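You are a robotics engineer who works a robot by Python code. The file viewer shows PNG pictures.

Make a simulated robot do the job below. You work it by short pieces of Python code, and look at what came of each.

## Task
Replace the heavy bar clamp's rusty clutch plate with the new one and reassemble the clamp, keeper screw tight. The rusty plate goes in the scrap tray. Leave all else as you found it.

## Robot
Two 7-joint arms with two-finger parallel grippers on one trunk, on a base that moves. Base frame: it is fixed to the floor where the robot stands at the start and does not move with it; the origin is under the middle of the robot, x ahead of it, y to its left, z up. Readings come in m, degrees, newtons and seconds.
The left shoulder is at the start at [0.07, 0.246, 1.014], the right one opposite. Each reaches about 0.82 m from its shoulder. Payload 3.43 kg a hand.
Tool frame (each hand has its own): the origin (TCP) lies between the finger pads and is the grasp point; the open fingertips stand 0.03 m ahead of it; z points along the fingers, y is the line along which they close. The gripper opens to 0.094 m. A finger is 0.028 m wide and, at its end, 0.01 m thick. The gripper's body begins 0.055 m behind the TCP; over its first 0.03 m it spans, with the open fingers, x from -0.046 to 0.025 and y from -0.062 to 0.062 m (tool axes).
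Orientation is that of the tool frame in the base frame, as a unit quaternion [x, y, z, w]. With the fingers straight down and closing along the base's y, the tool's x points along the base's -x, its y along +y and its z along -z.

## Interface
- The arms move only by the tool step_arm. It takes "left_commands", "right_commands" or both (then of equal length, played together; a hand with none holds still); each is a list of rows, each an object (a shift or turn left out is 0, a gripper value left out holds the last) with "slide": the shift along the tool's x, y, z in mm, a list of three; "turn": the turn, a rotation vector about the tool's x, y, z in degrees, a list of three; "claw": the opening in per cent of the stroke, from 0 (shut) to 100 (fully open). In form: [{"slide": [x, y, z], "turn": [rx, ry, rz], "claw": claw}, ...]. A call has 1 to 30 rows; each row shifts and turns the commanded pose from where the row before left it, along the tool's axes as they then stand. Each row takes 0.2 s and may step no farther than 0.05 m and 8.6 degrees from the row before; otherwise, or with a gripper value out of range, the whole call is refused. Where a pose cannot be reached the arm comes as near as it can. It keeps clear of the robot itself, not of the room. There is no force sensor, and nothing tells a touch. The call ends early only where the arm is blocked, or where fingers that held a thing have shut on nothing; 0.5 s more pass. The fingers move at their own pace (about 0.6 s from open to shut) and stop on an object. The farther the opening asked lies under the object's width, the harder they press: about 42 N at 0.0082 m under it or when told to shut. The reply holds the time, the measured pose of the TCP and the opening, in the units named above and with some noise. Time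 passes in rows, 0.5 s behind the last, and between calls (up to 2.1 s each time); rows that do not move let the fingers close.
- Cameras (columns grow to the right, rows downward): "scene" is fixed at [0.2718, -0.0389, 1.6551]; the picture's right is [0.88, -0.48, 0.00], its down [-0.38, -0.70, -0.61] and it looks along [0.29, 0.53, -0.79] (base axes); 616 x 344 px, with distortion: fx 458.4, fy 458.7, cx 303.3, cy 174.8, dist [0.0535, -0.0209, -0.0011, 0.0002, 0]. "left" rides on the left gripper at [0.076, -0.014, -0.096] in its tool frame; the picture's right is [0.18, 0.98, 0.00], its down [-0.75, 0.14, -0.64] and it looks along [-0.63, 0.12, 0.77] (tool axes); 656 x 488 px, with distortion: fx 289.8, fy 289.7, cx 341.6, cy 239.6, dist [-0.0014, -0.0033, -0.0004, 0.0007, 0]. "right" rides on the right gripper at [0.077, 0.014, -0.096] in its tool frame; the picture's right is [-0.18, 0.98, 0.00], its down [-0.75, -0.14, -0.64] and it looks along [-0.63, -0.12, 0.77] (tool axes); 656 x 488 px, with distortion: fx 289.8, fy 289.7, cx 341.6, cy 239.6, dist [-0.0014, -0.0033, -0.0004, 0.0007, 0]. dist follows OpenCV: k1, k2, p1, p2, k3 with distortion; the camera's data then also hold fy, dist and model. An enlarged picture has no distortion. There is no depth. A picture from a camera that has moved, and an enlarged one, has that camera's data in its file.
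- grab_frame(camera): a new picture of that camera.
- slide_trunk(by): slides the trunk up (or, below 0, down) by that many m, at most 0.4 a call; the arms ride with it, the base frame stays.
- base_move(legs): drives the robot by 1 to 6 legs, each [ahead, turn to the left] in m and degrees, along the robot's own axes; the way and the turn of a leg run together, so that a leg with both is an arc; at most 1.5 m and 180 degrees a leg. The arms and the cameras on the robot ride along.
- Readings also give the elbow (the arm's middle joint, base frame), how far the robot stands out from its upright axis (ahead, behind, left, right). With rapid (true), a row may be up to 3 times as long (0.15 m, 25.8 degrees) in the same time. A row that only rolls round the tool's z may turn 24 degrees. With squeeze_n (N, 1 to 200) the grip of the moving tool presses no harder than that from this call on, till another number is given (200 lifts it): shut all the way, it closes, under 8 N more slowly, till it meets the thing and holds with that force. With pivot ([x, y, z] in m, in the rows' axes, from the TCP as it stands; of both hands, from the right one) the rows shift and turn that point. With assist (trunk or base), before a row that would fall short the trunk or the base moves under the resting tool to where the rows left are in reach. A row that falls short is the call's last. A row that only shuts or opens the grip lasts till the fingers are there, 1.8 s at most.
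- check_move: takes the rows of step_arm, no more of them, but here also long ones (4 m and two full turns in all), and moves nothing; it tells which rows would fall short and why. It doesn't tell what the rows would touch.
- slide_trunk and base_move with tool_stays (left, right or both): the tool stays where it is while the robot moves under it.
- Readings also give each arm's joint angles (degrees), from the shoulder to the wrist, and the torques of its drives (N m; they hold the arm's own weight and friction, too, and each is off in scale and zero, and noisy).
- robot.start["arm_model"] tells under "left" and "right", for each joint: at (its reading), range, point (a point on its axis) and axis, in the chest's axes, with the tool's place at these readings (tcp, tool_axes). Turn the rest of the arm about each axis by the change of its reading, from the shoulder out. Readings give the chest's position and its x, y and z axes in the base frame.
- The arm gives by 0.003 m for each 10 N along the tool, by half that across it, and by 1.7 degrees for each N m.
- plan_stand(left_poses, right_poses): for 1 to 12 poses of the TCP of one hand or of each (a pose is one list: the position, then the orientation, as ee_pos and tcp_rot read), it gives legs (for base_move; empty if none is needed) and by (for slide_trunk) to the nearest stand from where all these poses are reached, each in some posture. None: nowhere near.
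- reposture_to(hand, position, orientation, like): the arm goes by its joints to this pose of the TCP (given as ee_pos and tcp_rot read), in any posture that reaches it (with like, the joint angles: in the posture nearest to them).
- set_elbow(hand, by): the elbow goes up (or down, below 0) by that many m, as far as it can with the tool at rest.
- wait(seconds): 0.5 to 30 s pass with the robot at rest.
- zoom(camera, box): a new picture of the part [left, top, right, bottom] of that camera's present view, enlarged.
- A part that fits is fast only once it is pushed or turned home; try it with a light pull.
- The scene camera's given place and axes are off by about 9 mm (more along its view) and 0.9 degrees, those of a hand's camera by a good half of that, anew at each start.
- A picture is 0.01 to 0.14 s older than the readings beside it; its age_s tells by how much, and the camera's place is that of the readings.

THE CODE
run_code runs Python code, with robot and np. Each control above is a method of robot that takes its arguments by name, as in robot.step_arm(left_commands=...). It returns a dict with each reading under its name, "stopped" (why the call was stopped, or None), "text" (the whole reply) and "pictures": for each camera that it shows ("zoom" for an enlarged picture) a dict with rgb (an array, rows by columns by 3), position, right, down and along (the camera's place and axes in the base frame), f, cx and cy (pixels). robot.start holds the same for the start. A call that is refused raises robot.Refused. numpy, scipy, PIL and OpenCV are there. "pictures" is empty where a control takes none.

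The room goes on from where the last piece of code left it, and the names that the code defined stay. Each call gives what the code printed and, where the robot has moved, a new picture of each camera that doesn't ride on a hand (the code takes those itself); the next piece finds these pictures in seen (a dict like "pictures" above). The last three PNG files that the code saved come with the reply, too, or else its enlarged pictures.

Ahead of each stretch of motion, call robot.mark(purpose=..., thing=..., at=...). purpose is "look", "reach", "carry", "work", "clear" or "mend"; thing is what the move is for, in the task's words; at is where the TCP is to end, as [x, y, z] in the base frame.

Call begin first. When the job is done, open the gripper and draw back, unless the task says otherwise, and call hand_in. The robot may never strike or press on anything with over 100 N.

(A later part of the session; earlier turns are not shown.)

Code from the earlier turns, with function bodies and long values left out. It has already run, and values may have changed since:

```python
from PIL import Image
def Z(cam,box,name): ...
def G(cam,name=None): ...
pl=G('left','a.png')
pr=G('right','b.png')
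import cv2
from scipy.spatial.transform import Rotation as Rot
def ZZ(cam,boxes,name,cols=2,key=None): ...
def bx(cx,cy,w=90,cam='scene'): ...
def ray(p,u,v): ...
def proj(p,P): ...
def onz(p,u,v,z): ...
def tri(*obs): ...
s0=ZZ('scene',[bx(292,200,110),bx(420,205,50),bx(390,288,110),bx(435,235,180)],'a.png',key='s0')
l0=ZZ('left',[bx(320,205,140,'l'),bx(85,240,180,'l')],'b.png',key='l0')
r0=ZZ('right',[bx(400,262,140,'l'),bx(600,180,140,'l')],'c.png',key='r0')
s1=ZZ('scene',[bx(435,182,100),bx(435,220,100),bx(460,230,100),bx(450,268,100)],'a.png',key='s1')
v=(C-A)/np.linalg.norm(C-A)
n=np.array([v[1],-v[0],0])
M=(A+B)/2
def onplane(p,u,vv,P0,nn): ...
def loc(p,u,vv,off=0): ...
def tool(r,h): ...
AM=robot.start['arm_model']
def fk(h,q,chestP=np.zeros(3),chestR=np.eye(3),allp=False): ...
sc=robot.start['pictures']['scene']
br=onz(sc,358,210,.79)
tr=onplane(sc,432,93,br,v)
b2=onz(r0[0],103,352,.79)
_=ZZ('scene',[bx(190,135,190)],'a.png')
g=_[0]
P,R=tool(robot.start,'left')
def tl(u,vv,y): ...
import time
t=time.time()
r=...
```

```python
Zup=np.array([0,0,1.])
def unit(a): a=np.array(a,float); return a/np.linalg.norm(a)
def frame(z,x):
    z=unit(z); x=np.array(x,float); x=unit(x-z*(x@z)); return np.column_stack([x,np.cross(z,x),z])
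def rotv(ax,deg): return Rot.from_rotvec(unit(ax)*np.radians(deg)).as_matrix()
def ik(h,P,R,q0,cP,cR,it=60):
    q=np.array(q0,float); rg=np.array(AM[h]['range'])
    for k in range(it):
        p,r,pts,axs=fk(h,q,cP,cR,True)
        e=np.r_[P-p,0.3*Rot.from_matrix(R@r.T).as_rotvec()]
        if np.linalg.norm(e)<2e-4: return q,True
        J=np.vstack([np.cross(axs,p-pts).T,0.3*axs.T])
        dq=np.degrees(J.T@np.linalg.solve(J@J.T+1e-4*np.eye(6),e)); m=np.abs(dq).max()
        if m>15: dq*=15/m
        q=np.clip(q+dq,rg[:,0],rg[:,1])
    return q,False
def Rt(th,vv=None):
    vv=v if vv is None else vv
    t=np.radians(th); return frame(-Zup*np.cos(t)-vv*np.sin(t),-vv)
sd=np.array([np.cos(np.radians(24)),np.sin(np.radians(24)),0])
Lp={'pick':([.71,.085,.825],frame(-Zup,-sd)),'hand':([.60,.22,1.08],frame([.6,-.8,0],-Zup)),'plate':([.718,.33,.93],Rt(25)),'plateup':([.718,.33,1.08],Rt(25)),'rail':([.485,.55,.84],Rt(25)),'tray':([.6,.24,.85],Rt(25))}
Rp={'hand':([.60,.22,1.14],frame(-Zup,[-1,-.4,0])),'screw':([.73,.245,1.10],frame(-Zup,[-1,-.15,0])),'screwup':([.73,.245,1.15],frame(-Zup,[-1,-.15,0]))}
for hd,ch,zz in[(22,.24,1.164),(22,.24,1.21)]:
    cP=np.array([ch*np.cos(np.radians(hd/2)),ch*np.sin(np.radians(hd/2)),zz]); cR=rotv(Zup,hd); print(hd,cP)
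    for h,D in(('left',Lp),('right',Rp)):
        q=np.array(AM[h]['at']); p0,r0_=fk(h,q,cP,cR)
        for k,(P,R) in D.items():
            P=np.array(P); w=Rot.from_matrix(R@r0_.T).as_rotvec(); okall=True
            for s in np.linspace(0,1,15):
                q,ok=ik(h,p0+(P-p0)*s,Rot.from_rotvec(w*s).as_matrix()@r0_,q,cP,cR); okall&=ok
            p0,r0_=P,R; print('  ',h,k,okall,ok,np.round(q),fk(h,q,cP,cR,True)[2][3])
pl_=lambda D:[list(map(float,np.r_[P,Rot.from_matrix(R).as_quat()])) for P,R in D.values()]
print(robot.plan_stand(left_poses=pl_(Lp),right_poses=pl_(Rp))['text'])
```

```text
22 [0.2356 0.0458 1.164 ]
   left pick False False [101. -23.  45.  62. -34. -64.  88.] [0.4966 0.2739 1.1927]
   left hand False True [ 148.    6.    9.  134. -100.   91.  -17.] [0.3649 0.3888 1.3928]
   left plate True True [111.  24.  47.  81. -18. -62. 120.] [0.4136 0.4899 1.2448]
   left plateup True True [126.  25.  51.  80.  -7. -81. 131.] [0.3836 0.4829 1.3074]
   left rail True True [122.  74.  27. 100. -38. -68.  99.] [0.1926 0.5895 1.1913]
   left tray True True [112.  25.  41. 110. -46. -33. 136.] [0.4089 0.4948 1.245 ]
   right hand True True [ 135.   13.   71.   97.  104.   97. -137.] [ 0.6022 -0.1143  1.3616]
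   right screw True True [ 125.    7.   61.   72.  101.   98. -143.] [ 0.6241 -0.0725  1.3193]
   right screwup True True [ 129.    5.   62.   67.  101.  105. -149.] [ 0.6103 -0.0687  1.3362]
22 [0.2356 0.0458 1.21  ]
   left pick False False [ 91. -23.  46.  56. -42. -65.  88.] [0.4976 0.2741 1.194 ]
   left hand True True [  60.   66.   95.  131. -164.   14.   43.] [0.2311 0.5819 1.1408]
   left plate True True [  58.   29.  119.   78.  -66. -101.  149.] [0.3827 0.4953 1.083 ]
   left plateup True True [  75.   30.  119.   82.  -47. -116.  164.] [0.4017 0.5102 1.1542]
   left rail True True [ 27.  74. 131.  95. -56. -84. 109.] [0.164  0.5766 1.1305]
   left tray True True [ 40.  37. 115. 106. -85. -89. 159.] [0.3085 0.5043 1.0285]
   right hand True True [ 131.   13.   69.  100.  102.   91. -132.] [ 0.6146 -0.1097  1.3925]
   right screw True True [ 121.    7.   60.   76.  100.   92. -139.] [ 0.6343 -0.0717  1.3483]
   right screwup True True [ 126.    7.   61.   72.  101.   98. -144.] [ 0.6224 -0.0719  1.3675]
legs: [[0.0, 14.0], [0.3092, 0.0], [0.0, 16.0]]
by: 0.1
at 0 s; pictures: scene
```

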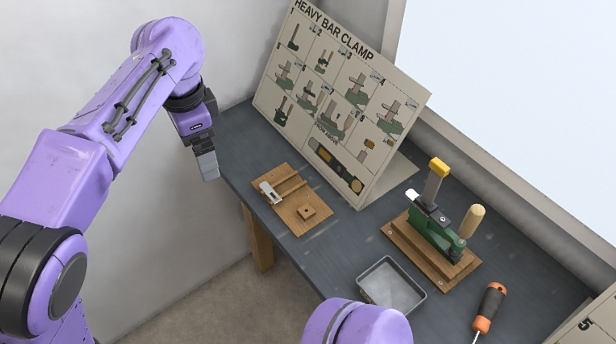

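```python
def ikall(h,P,R,cP,cR,step=6):
    s=1 if h=='left' else -1
    S=np.array([.0699,s*.2462,0]); Rl=cR.T@R; W=cR.T@(np.array(P)-cP)-Rl[:,2]*.19-S
    a=np.array([-.0297,0,-.2894]); b=np.array([.0297,0,-.3344]); d=np.linalg.norm(W)
    la,lb=np.linalg.norm(a),np.linalg.norm(b); c=(d*d-la*la-lb*lb)/(2*la*lb)
    if abs(c)>1: return []
    off=np.arccos(a@b/la/lb); out=[]
    for q4 in (np.arccos(c)+off,np.arccos(c)-off):
        R4=rotv([0,1,0],np.degrees(q4)); w0=a+R4@b
        if abs(np.linalg.norm(w0)-d)<1e-4: break
    F0=frame(w0,[0,1,0]); rg=np.array(AM[h]['range']); a6=np.array([0,-.866,.5*s]); T0=np.diag([-1,1,-1.])
    for ph in range(0,360,step):
        F1=rotv(W,ph)@frame(W,[0,0,1.]); R3=F1@F0.T
        e=Rot.from_matrix(R3).as_euler('YXZ',degrees=True)
        q1,q2,q3=-e[0],s*e[1],e[2]
        Rw=(R3@R4).T@Rl@T0.T
        c6=(Rw[2,2]-.25)/.75
        if abs(c6)>1: continue
        for sg in(1,-1):
            q6=sg*np.degrees(np.arccos(c6)); R6=rotv(a6,q6)
            q5=np.degrees(np.arctan2(Rw[1,2],Rw[0,2])-np.arctan2(R6[1,2],R6[0,2])); q5=(q5+180)%360-180
            R7=(rotv(Zup,q5)@R6).T@Rw; q7=np.degrees(np.arctan2(R7[1,0],R7[0,0]))
            q=np.array([q1,q2,q3,np.degrees(q4),q5,q6,q7]); m=np.minimum(q-rg[:,0],rg[:,1]-q)
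            out.append((m.min(),q,cR@(S+R3@a)+cP,ph,m))
    return out
def best(h,P,R,cP,cR,sg,nj=7):
    o=[(x[4][:nj].min(),)+x[1:] for x in ikall(h,P,R,cP,cR) if np.sign(x[1][5])==sg or sg==0]
    return max(o,key=lambda x:x[0]) if o else (-99,np.zeros(7),0,0)
cP=np.array([.24,.05,1.16]);cR=rotv(Zup,20)
b_=best('left',*Lp['plate'],cP,cR,-1); print(b_,fk('left',b_[1],cP,cR))
for ch in(.24,.27,.29):
  for hd in(12,16,20,24):
    for zz in(1.12,1.18):
        cP=np.array([ch*np.cos(np.radians(hd/2)),ch*np.sin(np.radians(hd/2)),zz]); cR=rotv(Zup,hd)
        print(ch,hd,zz,[round(best('left',*Lp[k],cP,cR,-1)[0]) for k in Lp],[round(best('right',*Rp[k],cP,cR,1,6)[0]) for k in Rp])
```

```text
(np.float64(49.14865935181426), array([112.8727,  28.5358,  47.3629,  85.4315, -21.0781, -61.301 , 122.8513]), array([0.4173, 0.5032, 1.2443]), 216, array([ 57.1273,  51.5358,  99.6371,  58.5685, 142.9219, 102.699 ,  49.1487])) (array([0.718 , 0.3299, 0.9302]), array([[ 0.1284, -0.9899,  0.0602],
       [-0.8972, -0.1418, -0.4183],
       [ 0.4226, -0.0003, -0.9063]]))
0.24 12 1.12 [34, 0, 44, 32, 38, 20] [21, 9, 2]
0.24 12 1.18 [32, 3, 51, 38, 43, 25] [22, 12, 9]
0.24 16 1.12 [26, 3, 48, 34, 38, 24] [28, 19, 15]
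0.24 16 1.18 [24, 6, 53, 39, 44, 29] [29, 22, 20]
0.24 20 1.12 [18, 6, 49, 38, 40, 28] [35, 29, 25]
0.24 20 1.18 [17, 9, 51, 42, 45, 33] [36, 31, 29]
0.24 24 1.12 [10, 9, 45, 40, 42, 33] [42, 37, 34]
0.24 24 1.18 [8, 12, 46, 43, 47, 37] [43, 40, 38]
0.27 12 1.12 [36, -6, 42, 29, 34, 14] [21, 13, 9]
0.27 12 1.18 [35, -2, 44, 33, 39, 19] [23, 16, 14]
0.27 16 1.12 [29, -3, 45, 33, 34, 18] [28, 23, 20]
0.27 16 1.18 [28, 0, 48, 37, 39, 23] [29, 25, 23]
0.27 20 1.12 [21, 0, 46, 35, 35, 22] [35, 31, 29]
0.27 20 1.18 [20, 3, 52, 40, 40, 26] [36, 33, 32]
0.27 24 1.12 [14, 3, 46, 36, 36, 26] [42, 40, 37]
0.27 24 1.18 [12, 6, 48, 40, 41, 31] [39, 42, 40]
0.29 12 1.12 [38, -10, 37, 27, 31, 10] [22, 15, 12]
0.29 12 1.18 [37, -6, 39, 32, 36, 15] [23, 17, 16]
0.29 16 1.12 [30, -7, 41, 30, 31, 14] [28, 24, 22]
0.29 16 1.18 [29, -3, 42, 35, 36, 19] [29, 26, 25]
0.29 20 1.12 [23, -4, 45, 32, 32, 18] [35, 33, 30]
0.29 20 1.18 [22, -1, 47, 37, 37, 22] [36, 34, 33]
0.29 24 1.12 [15, -1, 47, 36, 33, 22] [42, 41, 38]
0.29 24 1.18 [14, 3, 48, 40, 38, 26] [36, 43, 41]
at 0 s; pictures: none, as the robot has not moved
```

```python
LOG=[robot.start]
def show(r):
    LOG.append(r)
    print('t',r['t'],'stopped',r['stopped'],'chest',r['chest position'])
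    for h in('left','right'):
        print(h,r[h+'_ee_pos'],r[h+'_tcp_rot'],'open',r[h+'_opening'],'\n   q',r[h+'_joint angles'],'tau',r[h+'_joint torques'],'elb',r[h+'_elbow'])
robot.mark(purpose='reach',thing='screwdriver',at=[0.43,0.62,1.24])
r=robot.slide_trunk(by=0.165); show(r)
r=robot.base_move(legs=[[0.251,18]]); show(r); print(r['text'])
```

```text
t 2.7 stopped None chest [0.0006, 0.0004, 1.1791]
left [0.3521, 0.4942, 1.2397] [0.0, 1.0, 0.0, 0.0] open 0.0943 
   q [169.6, -7.0, -50.7, 99.1, 41.6, -95.7, -23.3] tau [8.92, -5.53, -1.85, -6.88, 0.04, -0.09, 0.08] elb [0.1389, 0.2324, 1.4614]
right [0.3562, 0.0415, 1.26] [0.001, 1.0, 0.0, 0.001] open 0.0944 
   q [145.6, 10.8, 76.9, 89.0, 107.3, 112.5, -144.3] tau [12.21, 2.92, 5.98, -6.48, -0.16, -0.24, 0.07] elb [0.2374, -0.2716, 1.4117]
t 5.3 stopped None chest [0.2469, 0.0386, 1.1795]
left [0.4245, 0.6184, 1.2409] [-0.159, 0.987, 0.0, 0.001] open 0.0943 
   q [169.6, -7.0, -50.6, 99.1, 41.6, -95.7, -23.2] tau [8.67, -5.22, -1.76, -6.56, 0.0, 0.08, 0.01] elb [0.3089, 0.3053, 1.4626]
right [0.5703, 0.1899, 1.2614] [-0.159, 0.987, 0.0, 0.0] open 0.0944 
   q [145.6, 10.8, 76.9, 88.9, 107.3, 112.5, -144.3] tau [11.72, 3.23, 5.93, -6.06, -0.17, -0.39, 0.16] elb [0.5607, -0.1441, 1.4144]
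t: 5.3
left_ee_pos: [0.4245, 0.6184, 1.2409]
left_tcp_rot: [-0.159, 0.987, 0.0, 0.001]
left_opening: 0.0943
left_joint angles: [169.6, -7.0, -50.6, 99.1, 41.6, -95.7, -23.2]
left_joint torques: [8.67, -5.22, -1.76, -6.56, 0.0, 0.08, 0.01]
left_elbow: [0.3089, 0.3053, 1.4626]
right_ee_pos: [0.5703, 0.1899, 1.2614]
right_tcp_rot: [-0.159, 0.987, 0.0, 0.0]
right_opening: 0.0944
right_joint angles: [145.6, 10.8, 76.9, 88.9, 107.3, 112.5, -144.3]
right_joint torques: [11.72, 3.23, 5.93, -6.06, -0.17, -0.39, 0.16]
right_elbow: [0.5607, -0.1441, 1.4144]
trunk travel left (down, up): [-0.759, 0.081]
robot x, y, heading: [0.2438, 0.0349, 18.3]
stands out: [0.414, 0.272, 0.555, 0.337]
chest position: [0.2469, 0.0386, 1.1795]
chest axes: [[0.9494, 0.3141, 0.0008], [-0.3141, 0.9494, 0.0001], [-0.0007, -0.0003, 1.0]]
at 5 s; pictures: scene
```

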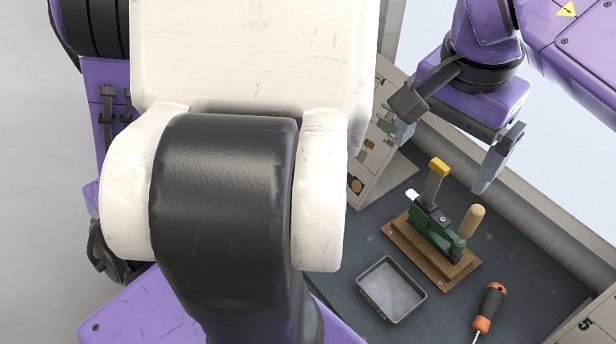

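```python
pl1=G('left'); pr1=G('right')
Image.fromarray(np.hstack([pl1['rgb'],pr1['rgb']])).save('a.png')
g1=ZZ('scene',[bx(455,115,260),bx(415,100,100)],'b.png',key='g1')
for r_,ps in((LOG[0],(pl,pr)),(LOG[-1],(pl1,pr1))):
    for h,p in zip(('left','right'),ps):
        P,R=tool(r_,h); print(h,R.T@(p['position']-P),R.T@p['right'],R.T@p['down'],R.T@p['along'])
print(repr(LOG[-1]['left_tcp_rot']),repr(LOG[-1]['left_joint angles']))
```

```text
left [ 0.077  -0.0148 -0.0959] [0.1839 0.983  0.    ] [-0.7541  0.1411 -0.6414] [-0.6304  0.118   0.7672]
right [ 0.0762  0.0144 -0.0969] [-0.1833  0.983  -0.0005] [-0.7543 -0.1411 -0.6413] [-0.6304 -0.1172  0.7674]
left [ 0.0761 -0.0154 -0.096 ] [ 0.1836  0.9831 -0.001 ] [-0.7546  0.1402 -0.6411] [-0.63    0.1183  0.7675]
right [ 0.0757  0.0126 -0.0956] [-0.1845  0.9828 -0.0004] [-0.7535 -0.1417 -0.6419] [-0.6309 -0.1182  0.7668]
[-0.159, 0.987, 0.0, 0.001] [169.6, -7.0, -50.6, 99.1, 41.6, -95.7, -23.2]
at 5 s; pictures: a.png, b.png
```

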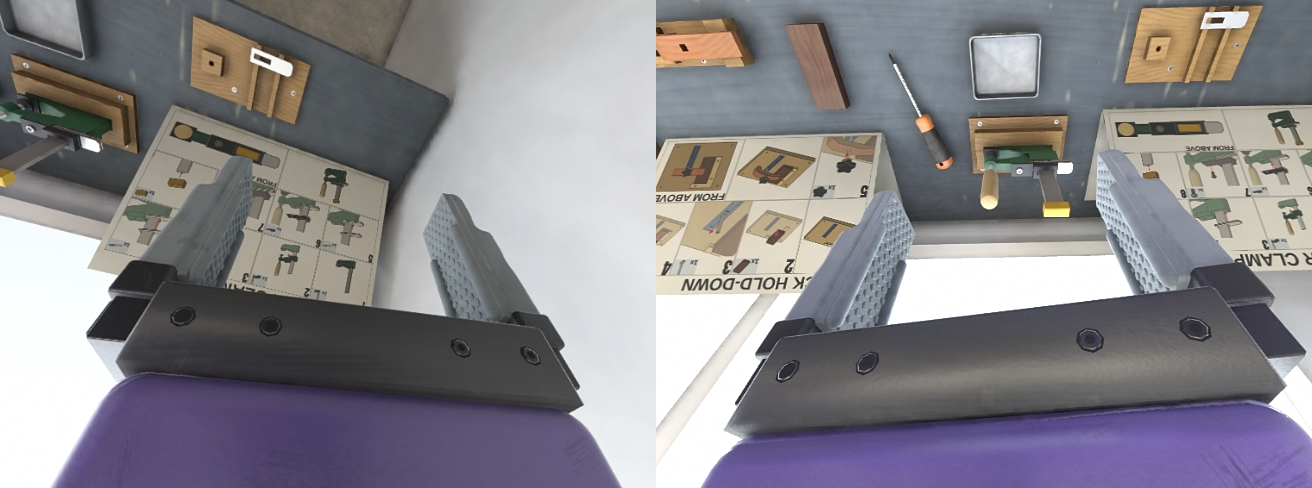

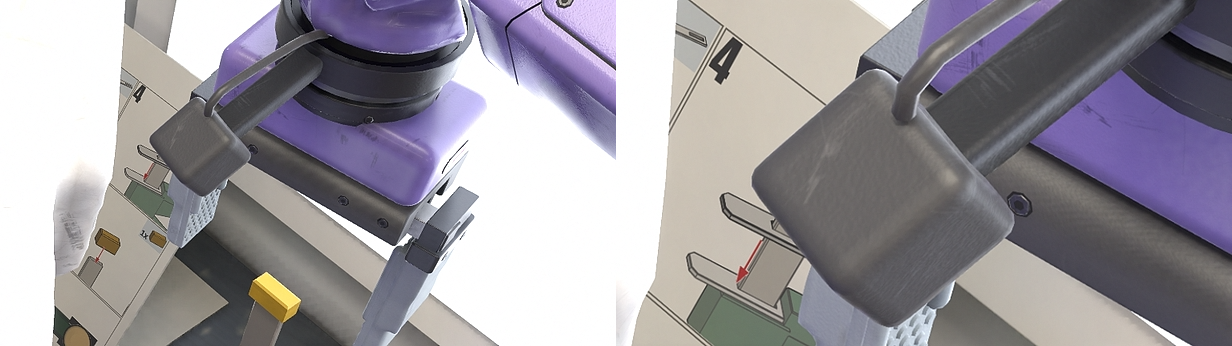

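```python
r1=ZZ('right',[bx(368,165,140,'l'),bx(535,50,140,'l'),bx(265,110,170,'l'),bx(355,70,120,'l')],'a.png',key='r1')
l1=ZZ('left',[bx(80,108,160,'l'),bx(250,70,150,'l'),bx(50,155,110,'l'),bx(200,140,120,'l')],'b.png',key='l1')
s2=ZZ('scene',[bx(365,190,100),bx(490,312,110)],'c.png',key='s2')
```

```text
at 5 s; pictures: a.png, b.png, c.png
```

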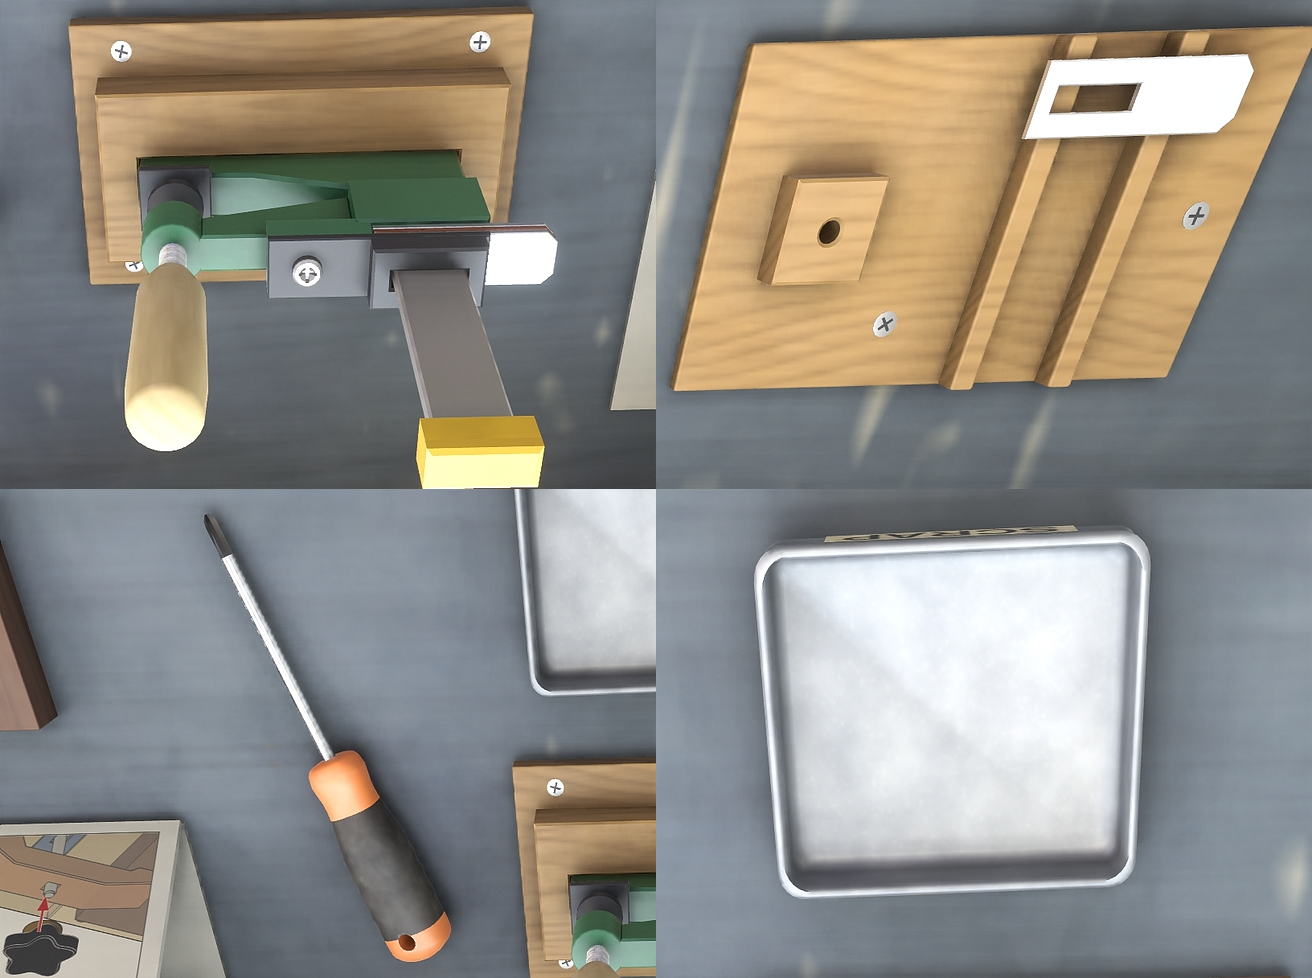

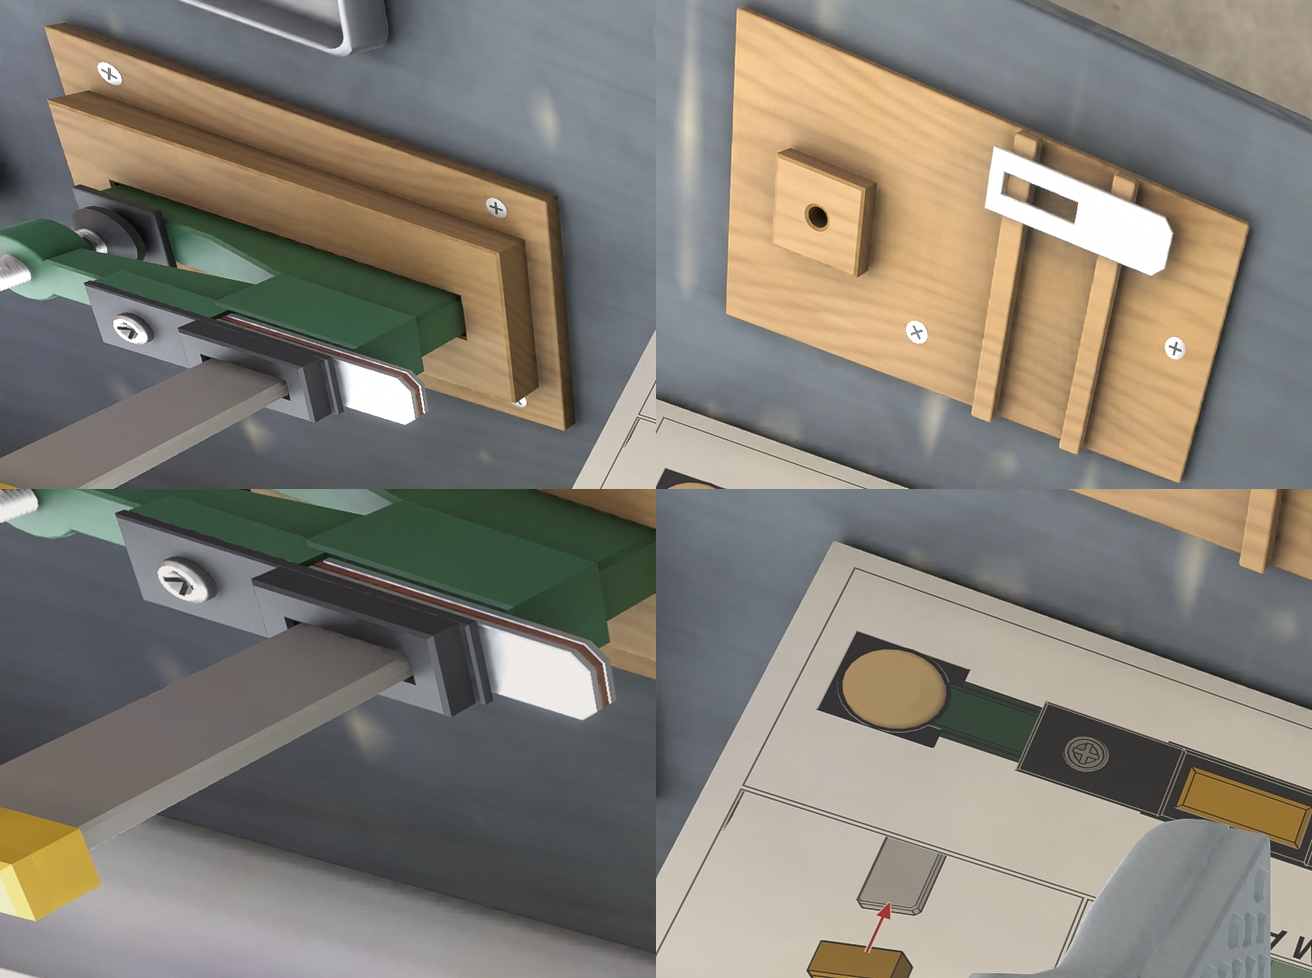

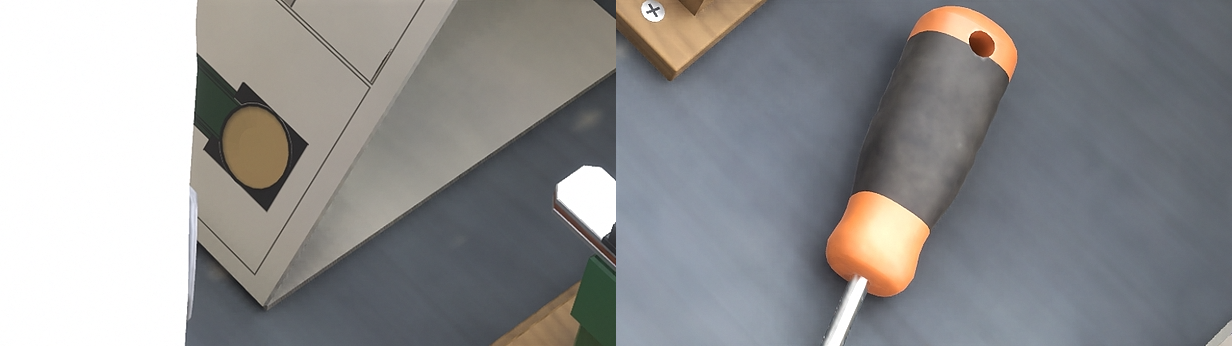

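```python
from scipy.optimize import least_squares
OBS=[]
def ob(cam,p,sig=1.0,**k):
    for nm,(u,w) in k.items(): OBS.append((cam,{a:b for a,b in p.items() if a!='rgb'},nm,u,w,sig))
def disc(p,u,w,rad=22):
    im=p['rgb'].astype(float); u0,w0=int(round(u)),int(round(w))
    x0,y0=max(u0-rad,0),max(w0-rad,0); c=im[y0:w0+rad+1,x0:u0+rad+1]
    sat=(c[...,0]-c[...,2])/(c.sum(2)+1)*3; bg=np.median(np.r_[sat[0],sat[-1],sat[:,0],sat[:,-1]])
    m=(sat<bg*.5).astype(np.uint8); m=cv2.morphologyEx(m,cv2.MORPH_CLOSE,np.ones((3,3)))
    nl,lab,st,ce=cv2.connectedComponentsWithStats(m); k=lab[w0-y0,u0-x0]
    return (ce[k][0]+x0,ce[k][1]+y0)
def D(p,u,w):
    q=disc(p,u,w); print(np.round(np.array(q)-[u,w],1),end=' '); return q
ob('scene',s0[0],.5,bL=D(s0[0],196,37),bR=D(s0[0],393.5,151)); ob('scene',s0[0],1,hole=(387,231),blkNR=(380,277),blkFR=(442,238),pNR=(212,195),pFR=(252,170))
ob('scene',s0[2],.5,fR=D(s0[2],590,141)); ob('scene',s1[1],.5,fL=D(s1[1],32,248))
ob('scene',s1[1],1,kNR=(360,221),kFR=(411,186),screw=(354,164))
ob('scene',s2[0],1,ib1=(255,274),ib2=(308,143),ib3=(268,211))
ob('left',l0[0],.5,bL=D(l0[0],564,259),bR=D(l0[0],274,323)); ob('left',l0[0],1,hole=(156,267),blkNR=(105,224),blkFR=(116,303),pNR=(332,149),pFR=(332,207),ib1=(34,467))
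ob('left',l0[1],.5,fR=D(l0[1],457,291)); ob('left',l0[1],1.5,tip=(2,71),b2=(90,293))
ob('right',r0[0],.5,fR=D(r0[0],544,236)); ob('right',r0[0],1.5,tip=(111,107),b2=(99,355)); ob('right',r0[1],1,hole=(637,143),blkNR=(594,111),blkFR=(564,201),ib1=(348,430))
ob('right',r1[0],.5,fR=D(r1[0],121,51),fL=D(r1[0],480,42)); ob('right',r1[0],1,kNR=(268,240),kFR=(269,297),screw=(307,273))
ob('right',r1[1],.5,bL=D(r1[1],540,216),bR=D(r1[1],229,324)); ob('right',r1[1],1,hole=(174,231),blkNR=(139,180),blkFR=(115,284),pNR=(395,60),pFR=(371,138))
ob('right',r1[2],1.5,tip=(207,26),b2=(179,335))
ob('left',l1[0],.5,fR=D(l1[0],109,73),fL=D(l1[0],496,208)); ob('left',l1[0],1,kNR=(84,284),kFR=(102,340),screw=(129,330))
ob('left',l1[1],.5,bL=D(l1[1],519,348),bR=D(l1[1],260,332)); ob('left',l1[1],1,hole=(161,217),blkNR=(123,154),blkFR=(117,243),pNR=(338,148),pFR=(330,207))
ob('left',l1[3],1,ib1=(199,79),ib2=(163,221),ib3=(201,143))
MOUNT={}
for h,s in(('left',-1),('right',1)):
    al=unit([-.6304,-s*.1179,.7672]); ri=unit([-s*.1839,.9829,0]); F=frame(al,ri)
    MOUNT[h]=(np.array([.0765,s*.0143,-.096]),F)
TOBS=[]
CAL={c:np.zeros(6) for c in('scene','left','right')}; LM={}
def camR(p): return frame(p['along'],p['right'])
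def cor(cam,p,d=None):
    d=CAL[cam] if d is None else d
    R=camR(p); R2=R@Rot.from_rotvec(d[3:]).as_matrix(); q=dict(p)
    q['position']=np.array(p['position'])+R@d[:3]; q['right'],q['down'],q['along']=R2.T; return q
def BA(verbose=True):
    names=sorted({o[2] for o in OBS})
    for nm in names:
        if nm not in LM: LM[nm]=tri(*[(cor(o[0],o[1]),o[3],o[4]) for o in OBS if o[2]==nm])[0]
    cams=['scene','left','right']
    x0=np.r_[np.concatenate([CAL[c] for c in cams]),np.concatenate([LM[k] for k in names])]
    def res(x):
        C={c:x[6*i:6*i+6] for i,c in enumerate(cams)}; L={k:x[18+3*i:21+3*i] for i,k in enumerate(names)}; out=[]
        for cam,p,nm,u,w,sg in OBS: out+=list((proj(cor(cam,p,C[cam]),L[nm])-[u,w])/sg)
        for c in cams:
            k=1 if c=='scene' else .6; out+=list(C[c][:3]/(.006*k))+list(C[c][3:]/(np.radians(.6)*k))
        out+=[(L['bL'][2]-L['bR'][2])/1e-4,(L['fL'][2]-L['fR'][2])/1e-4]
        return np.array(out)
    s=least_squares(res,x0,x_scale=1e-3); cov=np.linalg.inv(s.jac.T@s.jac); sd_=np.sqrt(np.diag(cov))
    for i,c in enumerate(cams): CAL[c]=s.x[6*i:6*i+6]; print(c,CAL[c][:3]*1e3,np.degrees(CAL[c][3:]),'sd',sd_[6*i:6*i+3]*1e3)
    for i,k in enumerate(names):
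        LM[k]=s.x[18+3*i:21+3*i]
        if verbose: print(k,LM[k],np.round(sd_[18+3*i:21+3*i]*1e3,1))
    rr=s.fun[:2*len(OBS)].reshape(-1,2); print('rms',np.sqrt((rr**2).mean()),[(o[0],o[2],np.round(e,1)) for o,e in zip(OBS,rr) if np.abs(e).max()>2])
BA()
fl=ZZ('left',[bx(235,190,110,'l'),bx(450,225,110,'l'),bx(215,320,150,'l'),bx(500,350,150,'l')],'a.png',key='fl')
fr=ZZ('right',[bx(235,220,110,'l'),bx(455,185,110,'l'),bx(170,365,150,'l'),bx(495,325,150,'l')],'b.png',key='fr')
```

```text
[-0.9 -0.4] [-0.1 -0.2] [ 0.1 -0. ] [-1.   0.3] [-0.6 -0.3] [-0. -1.] [-0.6 -0.2] [-0.4 -0.9] [-0.2 -0.1] [-0.3 -0.5] [-0.5 -0.6] [-0.5 -0.3] [0.2 0.1] [ 0.  -0.5] [-0.3 -0.2] [ 0.3 -0.2] scene [-8.4247 -6.1865 10.9167] [-0.5678 -0.2591  0.3124] sd [3.4755 3.1249 2.573 ]
left [-4.2363  1.4507 -8.6086] [-0.0753  0.3161 -0.295 ] sd [1.7112 1.8551 2.2276]
right [ 4.7672 -2.7596  4.4444] [ 0.0089 -0.3137  0.5228] sd [2.1883 2.3606 2.3513]
b2 [ 0.7148 -0.007   0.8073] [2.9 3.3 2.9]
bL [0.5051 0.565  0.8083] [1.7 1.9 2.8]
bR [0.5485 0.4757 0.8084] [1.9 2.1 2.8]
blkFR [0.5408 0.4244 0.8217] [1.9 2.2 2.7]
blkNR [0.5118 0.4201 0.8216] [1.8 2.1 2.7]
fL [0.653  0.3107 0.8133] [2.2 2.6 2.7]
fR [0.6734 0.1733 0.8133] [2.4 2.8 2.7]
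hole [0.5241 0.4365 0.8224] [1.8 2.1 2.7]
ib1 [0.6266 0.3976 0.8141] [2.1 2.4 2.8]
ib2 [0.6516 0.4104 0.8605] [2.1 2.4 2.8]
ib3 [0.6365 0.4077 0.8332] [2.1 2.4 2.8]
kFR [0.7202 0.2342 0.9117] [2.4 2.8 2.7]
kNR [0.6986 0.2314 0.9121] [2.4 2.7 2.7]
pFR [0.4922 0.488  0.8209] [1.8 2.  2.8]
pNR [0.4731 0.485  0.8204] [1.7 1.9 2.8]
screw [0.7075 0.2465 0.9158] [2.4 2.7 2.7]
tip [0.5828 0.021  0.808 ] [2.6 2.9 2.7]
rms 0.887359581515886 [('left', 'fR', array([0.2, 4. ])), ('right', 'kFR', array([-2. ,  0.3])), ('right', 'blkNR', array([ 3.4, -0.2]))]
at 5 s; pictures: a.png, b.png
```

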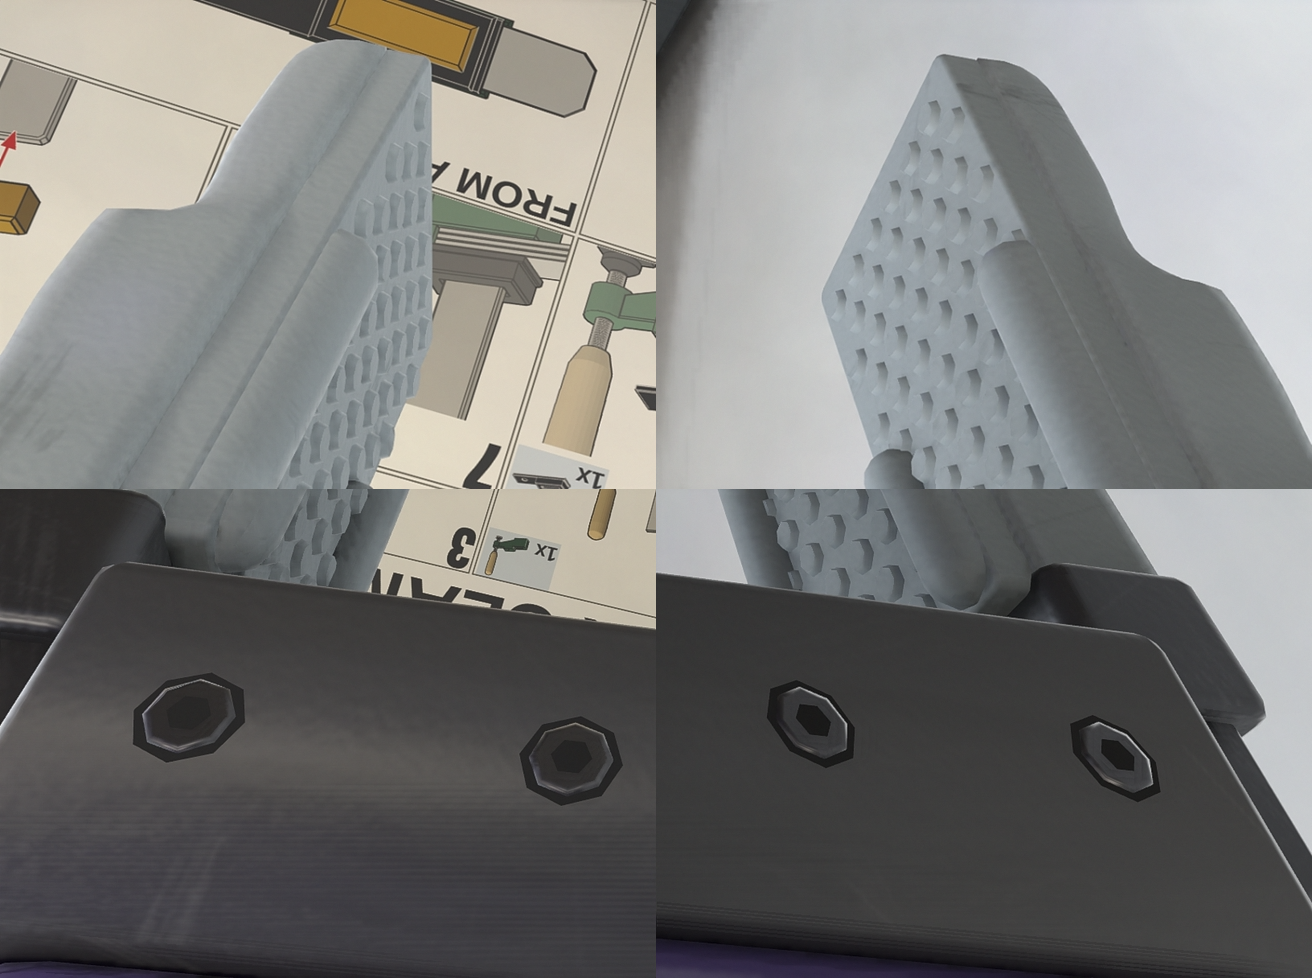

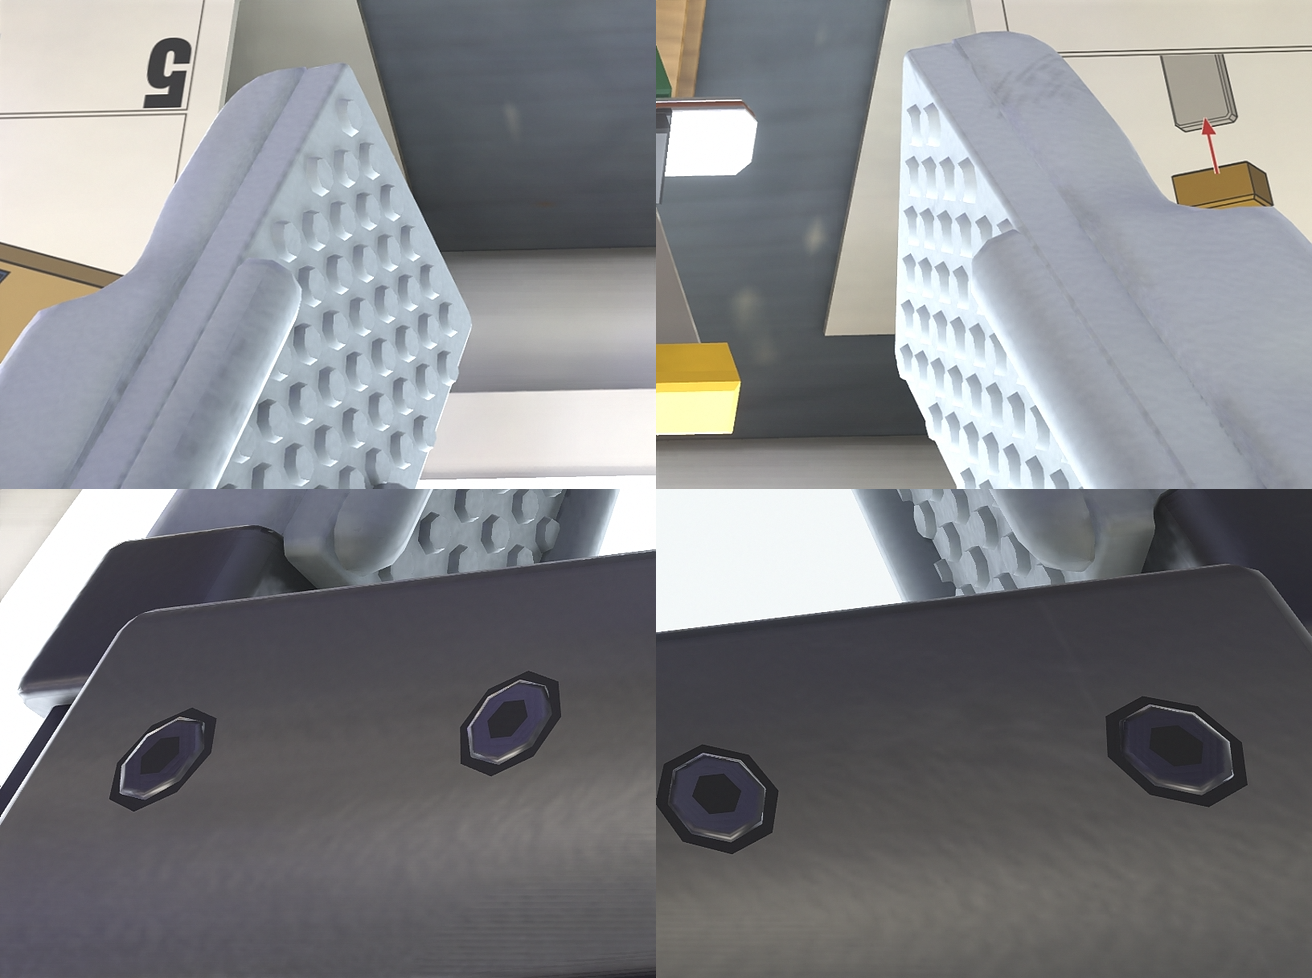

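```python
def intool(h,p):
    q={a:b for a,b in p.items() if a!='rgb'}; q['position']=MOUNT[h][0]; q['right'],q['down'],q['along']=MOUNT[h][1].T; return q
TOBS=[]
for h,ps,dat in(('left',fl,[(0,'f',1,-1,428,57,3),(1,'f',1,1,283,55,3),(1,'f',-1,1,165,296,5),(2,'s2',1,-1,189,228,1.5),(2,'s1',1,-1,571,271.5,1.5),(3,'s1',1,1,155,235,1.5),(3,'s2',1,1,460,269,1.5)]),
               ('right',fr,[(0,'f',1,-1,347,64,3),(0,'f',-1,-1,472,325,5),(1,'f',1,1,250,52,3),(2,'s2',1,-1,163,270.5,1.5),(2,'s1',1,-1,510.5,234,1.5),(3,'s1',1,1,61,310,1.5),(3,'s2',1,1,520.5,263,1.5)])):
    for i,k,sx,sy,u,w,sg in dat: TOBS.append((h,intool(h,ps[i]),k,sx,sy,u,w,sg))
GP=np.array([.0135,.048,.03,.024,.025,.045,-.072])
OBS=[o for o in OBS if not(o[0]=='right' and o[2]=='blkNR')]
VD={}
def vkey(cam,p): return (cam,)+tuple(np.round(p['position'],4))
def cor(cam,p,d=None,e=None):
    d=CAL[cam] if d is None else d
    if e is not None: d=d+e
    R=p['_R'] if '_R' in p else camR(p); R2=R@Rot.from_rotvec(d[3:]).as_matrix(); q=dict(p); q.pop('_R',None)
    q['position']=np.array(p['position'])+R@d[:3]; q['right'],q['down'],q['along']=R2.T; return q
def BA(verbose=True,sp=1e-4,sr=.01):
    global GP
    cnt={}
    for o in OBS: cnt.setdefault(o[2],set()).add(vkey(o[0],o[1]))
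    O=[o for o in OBS if len(cnt[o[2]])>1]
    names=sorted({o[2] for o in O}); cams=['scene','left','right']; views=sorted({vkey(o[0],o[1]) for o in O})
    for nm in names:
        if nm not in LM: LM[nm]=tri(*[(cor(o[0],o[1]),o[3],o[4]) for o in O if o[2]==nm])[0]
    al=[(o[0],o[1],o[3],o[4],o[5]) for o in O]+[(o[0],o[1],o[5],o[6],o[7]) for o in TOBS]
    RR=np.array([camR(a[1]) for a in al]); PP=np.array([a[1]['position'] for a in al]); ci=np.array([cams.index(a[0]) for a in al])
    ff=np.array([a[1]['f'] for a in al]); uv=np.array([[a[2]-a[1]['cx'],a[3]-a[1]['cy']] for a in al]); sg=np.array([a[4] for a in al])
    li=np.array([names.index(o[2]) for o in O]); vi=np.array([views.index(vkey(o[0],o[1])) for o in O]); nO=len(O); nL=len(names)
    x0=np.r_[np.concatenate([CAL[c] for c in cams]),GP,np.concatenate([LM[k] for k in names]),np.zeros(6*len(views))]
    def res(x):
        C=x[:18].reshape(3,6); g=x[18:25]; L=x[25:25+3*nL].reshape(-1,3); V=x[25+3*nL:].reshape(-1,6)
        T=[[o[3]*g[0],o[4]*g[1],g[2]] if o[2]=='f' else [g[3],o[4]*g[4 if o[2]=='s1' else 5],g[6]] for o in TOBS]
        X=np.vstack([L[li],T]); d=C[ci].copy(); d[:nO]+=V[vi]
        q=np.einsum('nij,ni->nj',RR,X-PP)-d[:,:3]; q=Rot.from_rotvec(-d[:,3:]).apply(q)
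        out=[((q[:,:2]/q[:,2:]*ff[:,None]-uv)/sg[:,None]).ravel(),(C/np.outer([1,.6,.6],[.008,.008,.012,.011,.011,.011])).ravel(),(g[:3]-[.0135,.048,.03])/[.001,.001,.0007],(V/np.r_[[sp]*3,[np.radians(sr)]*3]).ravel()]
        z=lambda k:L[names.index(k)][2]
        out.append([(z('bL')-z('bR'))/1e-4,(z('fL')-z('fR'))/1e-4]); return np.concatenate(out)
    s=least_squares(res,x0,x_scale=1e-3,loss='soft_l1',f_scale=2); cov=np.linalg.inv(s.jac.T@s.jac); sd_=np.sqrt(np.diag(cov))
    for i,c in enumerate(cams): CAL[c]=s.x[6*i:6*i+6]; print(c,np.round(CAL[c][:3]*1e3,2),np.round(np.degrees(CAL[c][3:]),2),'sd',np.round(sd_[6*i:6*i+3]*1e3,2))
    GP=s.x[18:25]; print('GP',GP)
    for i,k in enumerate(names):
        LM[k]=s.x[25+3*i:28+3*i]
        if verbose: print(k,LM[k],np.round(sd_[25+3*i:28+3*i]*1e3,1))
    for i,k in enumerate(views): VD[k]=s.x[25+3*nL:].reshape(-1,6)[i]
    rr=s.fun[:2*len(al)].reshape(-1,2); print('cost',round(2*s.cost,1),'rms',np.sqrt((rr**2).mean()),[(o[0],o[2],np.round(e,1)) for o,e in zip(O+TOBS,rr) if np.abs(e).max()>2])
BA(False); BA(True,5e-4,.04)
```

```text
scene [-7.53 -3.96  6.61] [-0.55 -0.08  0.24] sd [3.5  3.11 1.37]
left [-1.71 -1.15 -3.15] [-0.28 -0.19 -0.52] sd [0.2  0.53 1.66]
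right [ 0.87 -0.43  6.14] [ 0.03 -0.38  0.47] sd [0.19 0.54 1.57]
GP [ 0.0135  0.0474  0.0299  0.0235  0.0215  0.0393 -0.0628]
cost 112.6 rms 0.7258119212701353 [('right', 'hole', array([-0.2, -2.7])), ('right', 'ib1', array([-0.1, -2.1])), ('left', 'f', array([2.1, 0.7]))]
scene [-6.26 -4.87  5.07] [-0.55 -0.24  0.21] sd [3.6  3.25 1.87]
left [-1.98 -0.91 -4.54] [-0.23  0.04 -0.56] sd [0.22 0.61 2.29]
right [ 0.6  -0.27  4.69] [ 0.03 -0.25  0.4 ] sd [0.19 0.61 2.15]
GP [ 0.0137  0.0478  0.03    0.024   0.0216  0.0394 -0.0639]
b2 [ 0.7203 -0.0116  0.804 ] [2.  1.1 2.8]
bL [0.5073 0.565  0.8048] [1.5 0.7 2.6]
bR [0.5512 0.4755 0.8048] [1.5 0.6 2.6]
blkFR [0.5436 0.4241 0.8176] [1.5 0.6 2.5]
blkNR [0.5144 0.4198 0.8174] [1.5 0.6 2.6]
fL [0.6573 0.3092 0.8091] [1.6 0.6 2.6]
fR [0.6782 0.1705 0.8091] [1.7 0.6 2.6]
hole [0.5267 0.4363 0.8183] [1.5 0.6 2.5]
ib1 [0.6301 0.3969 0.81  ] [1.6 0.6 2.6]
ib2 [0.6553 0.4099 0.8566] [1.6 0.6 2.6]
ib3 [0.6401 0.4072 0.8292] [1.6 0.6 2.6]
kFR [0.7254 0.2322 0.9078] [1.7 0.7 2.5]
kNR [0.7036 0.2294 0.9082] [1.7 0.6 2.5]
pFR [0.4945 0.4878 0.8172] [1.4 0.6 2.6]
pNR [0.4753 0.4848 0.8166] [1.4 0.6 2.6]
screw [0.7125 0.2446 0.912 ] [1.7 0.6 2.5]
tip [0.5874 0.0163 0.8038] [1.7 0.9 2.7]
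cost 49.6 rms 0.48491572896867785 []
at 5 s; pictures: none, as the robot has not moved
```

```python
cS=lambda p:cor('scene',p); cL=lambda p:cor('left',p); cR_=lambda p:cor('right',p)
tip0=LM['tip']
def axis_from(views):
    N=[];B=[]
    for p,a,b in views:
        o,d1=ray(p,*a);_,d2=ray(p,*b); nn=unit(np.cross(d1,d2)); N.append(nn);B.append(nn@o)
    N=np.array(N); d=np.linalg.svd(N)[2][-1]; X=np.linalg.lstsq(np.vstack([N,d]),np.r_[B,d@np.array([.65,.1,.85])],rcond=None)[0]; return X,d
def online(p,u,w,X,d):
    o,e=ray(p,u,w); s=np.linalg.lstsq(np.c_[d,-e],o-X,rcond=None)[0]; return s[0],np.linalg.norm(X+d*s[0]-o-e*s[1])
X,d=axis_from([(cR_(r1[2]),(207,26),(332.5,268)),(cR_(r0[0]),(111,107),(271,276)),(cL(l0[1]),(2,71),(213,262)),(cS(s2[1]),(216,345),(246,280))])
d*=np.sign(d[0]); X=X+d*((tip0-X)@d); print(X,d,np.degrees(np.arctan2(d[1],d[0])),np.degrees(np.arcsin(d[2])))
SD0,SDd=X,d
for q in [(333,268),(309,287),(361,268),(331,336),(379,311),(340,368),(402,336),(360,408),(425,375),(387,452),(447,424),(434,466),(325,266)]: print(q,np.array(online(cR_(r1[2]),*q,X,d)))
v=unit((LM['fL']-LM['fR'])*[1,1,0]); n=np.array([v[1],-v[0],0]); print(v,np.degrees(np.arctan2(n[1],n[0])))
print('handle top',tri((cS(s1[1]),569,103),(cR_(r1[0]),165,420)))
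def chest(r): return np.array(r['chest position']),np.array(r['chest axes']).T
cP,cR=chest(LOG[-1]); cR=rotv(Zup,18.3)
res=[]
for Hc in ([.58,.1,1.08],[.62,.12,1.12],[.58,.05,1.02],[.6,.15,1.15]):
  for az in(-70,-50,-30,-10):
    for el in(20,35,50):
        hz=np.array([np.cos(np.radians(az)),np.sin(np.radians(az)),0]); zl=hz*np.cos(np.radians(el))-Zup*np.sin(np.radians(el)); RL=frame(zl,-Zup)
        PL=np.array(Hc)-zl*.015; ax=RL[:,0]; RR=frame(ax,-RL[:,1]); PR=np.array(Hc)-ax*.06
        a=best('left',PL,RL,cP,cR,-1); b=best('right',PR,RR,cP,cR,1,6); res.append((round(min(a[0],b[0])),Hc,az,el,np.round(a[1]),np.round(b[1])))
for x in sorted(res,key=lambda x:-x[0])[:22]: print(*x)
```

```text
[0.5873 0.0165 0.8039] [0.8823 0.4665 0.0619] 27.86611009757815 3.5511651366988777
(333, 268) [0.1021 0.0013]
(309, 287) [0.105  0.0127]
(361, 268) [0.1072 0.0131]
(331, 336) [0.1283 0.0142]
(379, 311) [0.1275 0.0118]
(340, 368) [0.1431 0.0175]
(402, 336) [0.1421 0.0166]
(360, 408) [0.164  0.0179]
(425, 375) [0.1633 0.0185]
(387, 452) [0.1893 0.0161]
(447, 424) [0.1897 0.0178]
(434, 466) [0.2064 0.0022]
(325, 266) [0.0999 0.0016]
[-0.1493  0.9888  0.    ] 8.5890133793025
handle top (array([0.7154, 0.1953, 1.0115]), [0.1, 0.1])
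18 [0.6, 0.15, 1.15] -70 50 [ 80.  41. 124. 125. -50. -91.  23.] [ 106.   61.  -97.  126. -113.   67.  137.]
17 [0.62, 0.12, 1.12] -70 35 [ 65.  41. 126. 127. -66. -72.  10.] [107.  57. -99. 123. -99.  85. 138.]
17 [0.62, 0.12, 1.12] -70 50 [ 72.  33. 124. 122. -60. -94.  25.] [ 106.   68.  -92.  127. -115.   67.  145.]
15 [0.62, 0.12, 1.12] -50 50 [  66.   28.  129.  129.  -73. -106.   55.] [ 103.   58.  -92.  113. -119.   84.  174.]
14 [0.62, 0.12, 1.12] -70 20 [ 49.  44. 133. 130. -69. -57.  -5.] [ 106.   45. -104.  117.  -84.  105.  137.]
14 [0.6, 0.15, 1.15] -70 35 [ 65.  47. 132. 130. -57. -76.  11.] [ 107.   50. -103.  120.  -99.   86.  132.]
12 [0.62, 0.12, 1.12] -10 50 [  68.   13.  123.  132.  -73. -148.  122.] [ 115.   31.  -73.   85. -119.  121. -130.]
12 [0.6, 0.15, 1.15] -50 50 [  73.   36.  131.  132.  -63. -103.   54.] [ 105.   52.  -95.  112. -120.   82.  166.]
11 [0.62, 0.12, 1.12] -30 50 [  53.   10.  136.  133.  -76. -143.   90.] [ 101.   46.  -93.   99. -115.  105. -162.]
11 [0.58, 0.05, 1.02] -10 50 [  12.  -11.  116.  133. -136. -151.   87.] [  90.   50.  -90.  106. -102.  115. -139.]
10 [0.6, 0.15, 1.15] -70 20 [ 54.  53. 135. 134. -58. -56.  -7.] [ 108.   37. -107.  113.  -84.  108.  134.]
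9 [0.58, 0.05, 1.02] -50 50 [  10.  -10.  134.  135. -110. -143.   45.] [  90.   77.  -90.  130. -113.   79. -179.]
8 [0.58, 0.1, 1.08] -70 35 [ 41.  32. 138. 136. -78. -87.  18.] [ 102.   64. -100.  135.  -97.   80.  133.]
8 [0.58, 0.05, 1.02] -30 50 [   3.  -14.  125.  136. -136. -140.   53.] [  90.   63.  -90.  117. -110.   97. -159.]
8 [0.6, 0.15, 1.15] -30 50 [  64.   22.  137.  136.  -66. -135.   91.] [ 103.   40.  -95.   97. -117.  103. -168.]
8 [0.6, 0.15, 1.15] -10 50 [  75.   20.  127.  136.  -62. -147.  125.] [ 111.   27.  -82.   82. -117.  122. -137.]
7 [0.62, 0.12, 1.12] -50 35 [ 48.  29. 139. 137. -89. -95.  43.] [ 106.   51.  -97.  113. -104.   95.  165.]
6 [0.58, 0.1, 1.08] -70 20 [ 30.  39. 140. 138. -82. -64.  -1.] [ 102.   50. -105.  130.  -83.  100.  129.]
6 [0.58, 0.1, 1.08] -50 50 [  34.    4.  141.  138.  -76. -147.   69.] [  99.   66.  -92.  125. -118.   78.  171.]
6 [0.58, 0.1, 1.08] -10 50 [  64.   12.  116.  138.  -75. -153.  133.] [  96.   40.  -92.   99. -107.  117. -144.]
6 [0.58, 0.05, 1.02] -10 35 [  18.    2.  108.  138. -157. -126.   82.] [  95.   50.  -92.  115.  -94.  112. -148.]
5 [0.58, 0.1, 1.08] -70 50 [  51.   23.  134.  132.  -69. -111.   36.] [ 101.   76.  -92.  139. -112.   62.  143.]
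at 5 s; pictures: none, as the robot has not moved
```

```python
res=[]
for Hc in ([.66,.08,1.12],[.70,.08,1.12],[.70,.14,1.14],[.66,.02,1.08],[.74,.12,1.14]):
  for az in(-80,-65,-50,-35):
    for el in(0,15,30):
        hz=np.array([np.cos(np.radians(az)),np.sin(np.radians(az)),0]); zl=hz*np.cos(np.radians(el))-Zup*np.sin(np.radians(el)); RL=frame(zl,-Zup)
        PL=np.array(Hc)-zl*.015; ax=RL[:,0]; RR=frame(ax,-RL[:,1]); PR=np.array(Hc)-ax*.06
        a=best('left',PL,RL,cP,cR,-1)
        o=[(x[4][:6].min(),x[1]) for x in ikall('right',PR,RR,cP,cR) if x[1][5]>0 and x[1][2]>0]
        b=max(o,key=lambda x:x[0]) if o else (-99,np.zeros(7))
        res.append((round(min(a[0],b[0])),Hc,az,el,np.round(a[1]),np.round(b[1])))
for x in sorted(res,key=lambda x:-x[0])[:20]: print(*x)
```

```text
3 [0.74, 0.12, 1.14] -65 30 [ 90.  36. 101. 104. -55. -50. -10.] [ 161.  -20.   10.   93.  159.  101. -125.]
2 [0.74, 0.12, 1.14] -80 30 [ 96.  32.  93.  92. -26. -59. -36.] [ 168.  -21.    8.  101.  152.   90. -141.]
1 [0.7, 0.08, 1.12] -65 30 [ 75.  32. 112. 113. -74. -56.   7.] [ 169.  -21.   10.  107.  158.   97. -119.]
1 [0.7, 0.14, 1.14] -65 30 [ 82.  43. 110. 113. -59. -55.  -4.] [ 169.  -22.    4.   99.  157.   97. -129.]
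0 [0.7, 0.14, 1.14] -50 30 [ 67.  39. 124. 122. -87. -66.  27.] [ 162.  -22.    5.   91.  164.  107. -114.]
0 [0.66, 0.02, 1.08] -50 30 [  40.   10.  128.  126. -115.  -88.   38.] [169. -21.  14. 116. 164. 100. -96.]
-1 [0.66, 0.08, 1.12] -50 30 [  50.   23.  132.  129. -100.  -84.   39.] [ 171.  -21.    7.  108.  164.  104. -106.]
-1 [0.74, 0.12, 1.14] -50 30 [ 76.  34. 114. 113. -87. -59.  25.] [ 154.  -24.   16.   84.  165.  115. -106.]
-2 [0.7, 0.08, 1.12] -50 30 [ 63.  27. 123. 121. -99. -71.  35.] [ 164.  -20.   11.  100.  166.  106. -105.]
-3 [0.74, 0.12, 1.14] -80 15 [ 91.  35.  91.  94. -10. -49. -58.] [ 168.  -26.    5.   93.  165.   92. -151.]
-4 [0.7, 0.08, 1.12] -65 15 [ 63.  35. 117. 116. -78. -40.  -7.] [ 174.  -27.    5.  105.  165.   93. -131.]
-4 [0.66, 0.02, 1.08] -65 30 [ 55.  21. 121. 120. -95. -69.  20.] [ 174.  -22.   14.  123.  156.   93. -109.]
-4 [0.74, 0.12, 1.14] -65 15 [ 78.  39. 106. 107. -53. -36. -27.] [ 164.  -26.    7.   89.  168.   98. -135.]
-5 [0.7, 0.08, 1.12] -80 30 [ 82.  31. 105. 103. -47. -59. -21.] [ 175.  -27.   11.  115.  148.   93. -130.]
-5 [0.7, 0.08, 1.12] -50 15 [  50.   30.  126.  125. -113.  -52.   26.] [ 171.  -27.    6.  101.  169.   98. -115.]
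-5 [0.7, 0.14, 1.14] -80 30 [ 90.  40. 100. 102. -32. -62. -29.] [ 175.  -27.    4.  107.  147.   91. -141.]
-5 [0.66, 0.02, 1.08] -35 15 [  44.   19.  111.  132. -152.  -71.   63.] [175. -27.   6. 115. 169.  94. -94.]
-6 [0.7, 0.14, 1.14] -50 15 [ 59.  44. 124. 126. -99. -42.  19.] [ 168.  -27.    1.   90.  170.  101. -124.]
-6 [0.66, 0.02, 1.08] -35 30 [  21.   -7.  129.  128. -138. -105.   41.] [163. -26.  16. 110. 170. 110. -79.]
-7 [0.66, 0.08, 1.12] -65 30 [ 61.  31. 125. 122. -81. -69.  16.] [ 177.  -27.    9.  116.  155.  100. -116.]
at 5 s; pictures: none, as the robot has not moved
```

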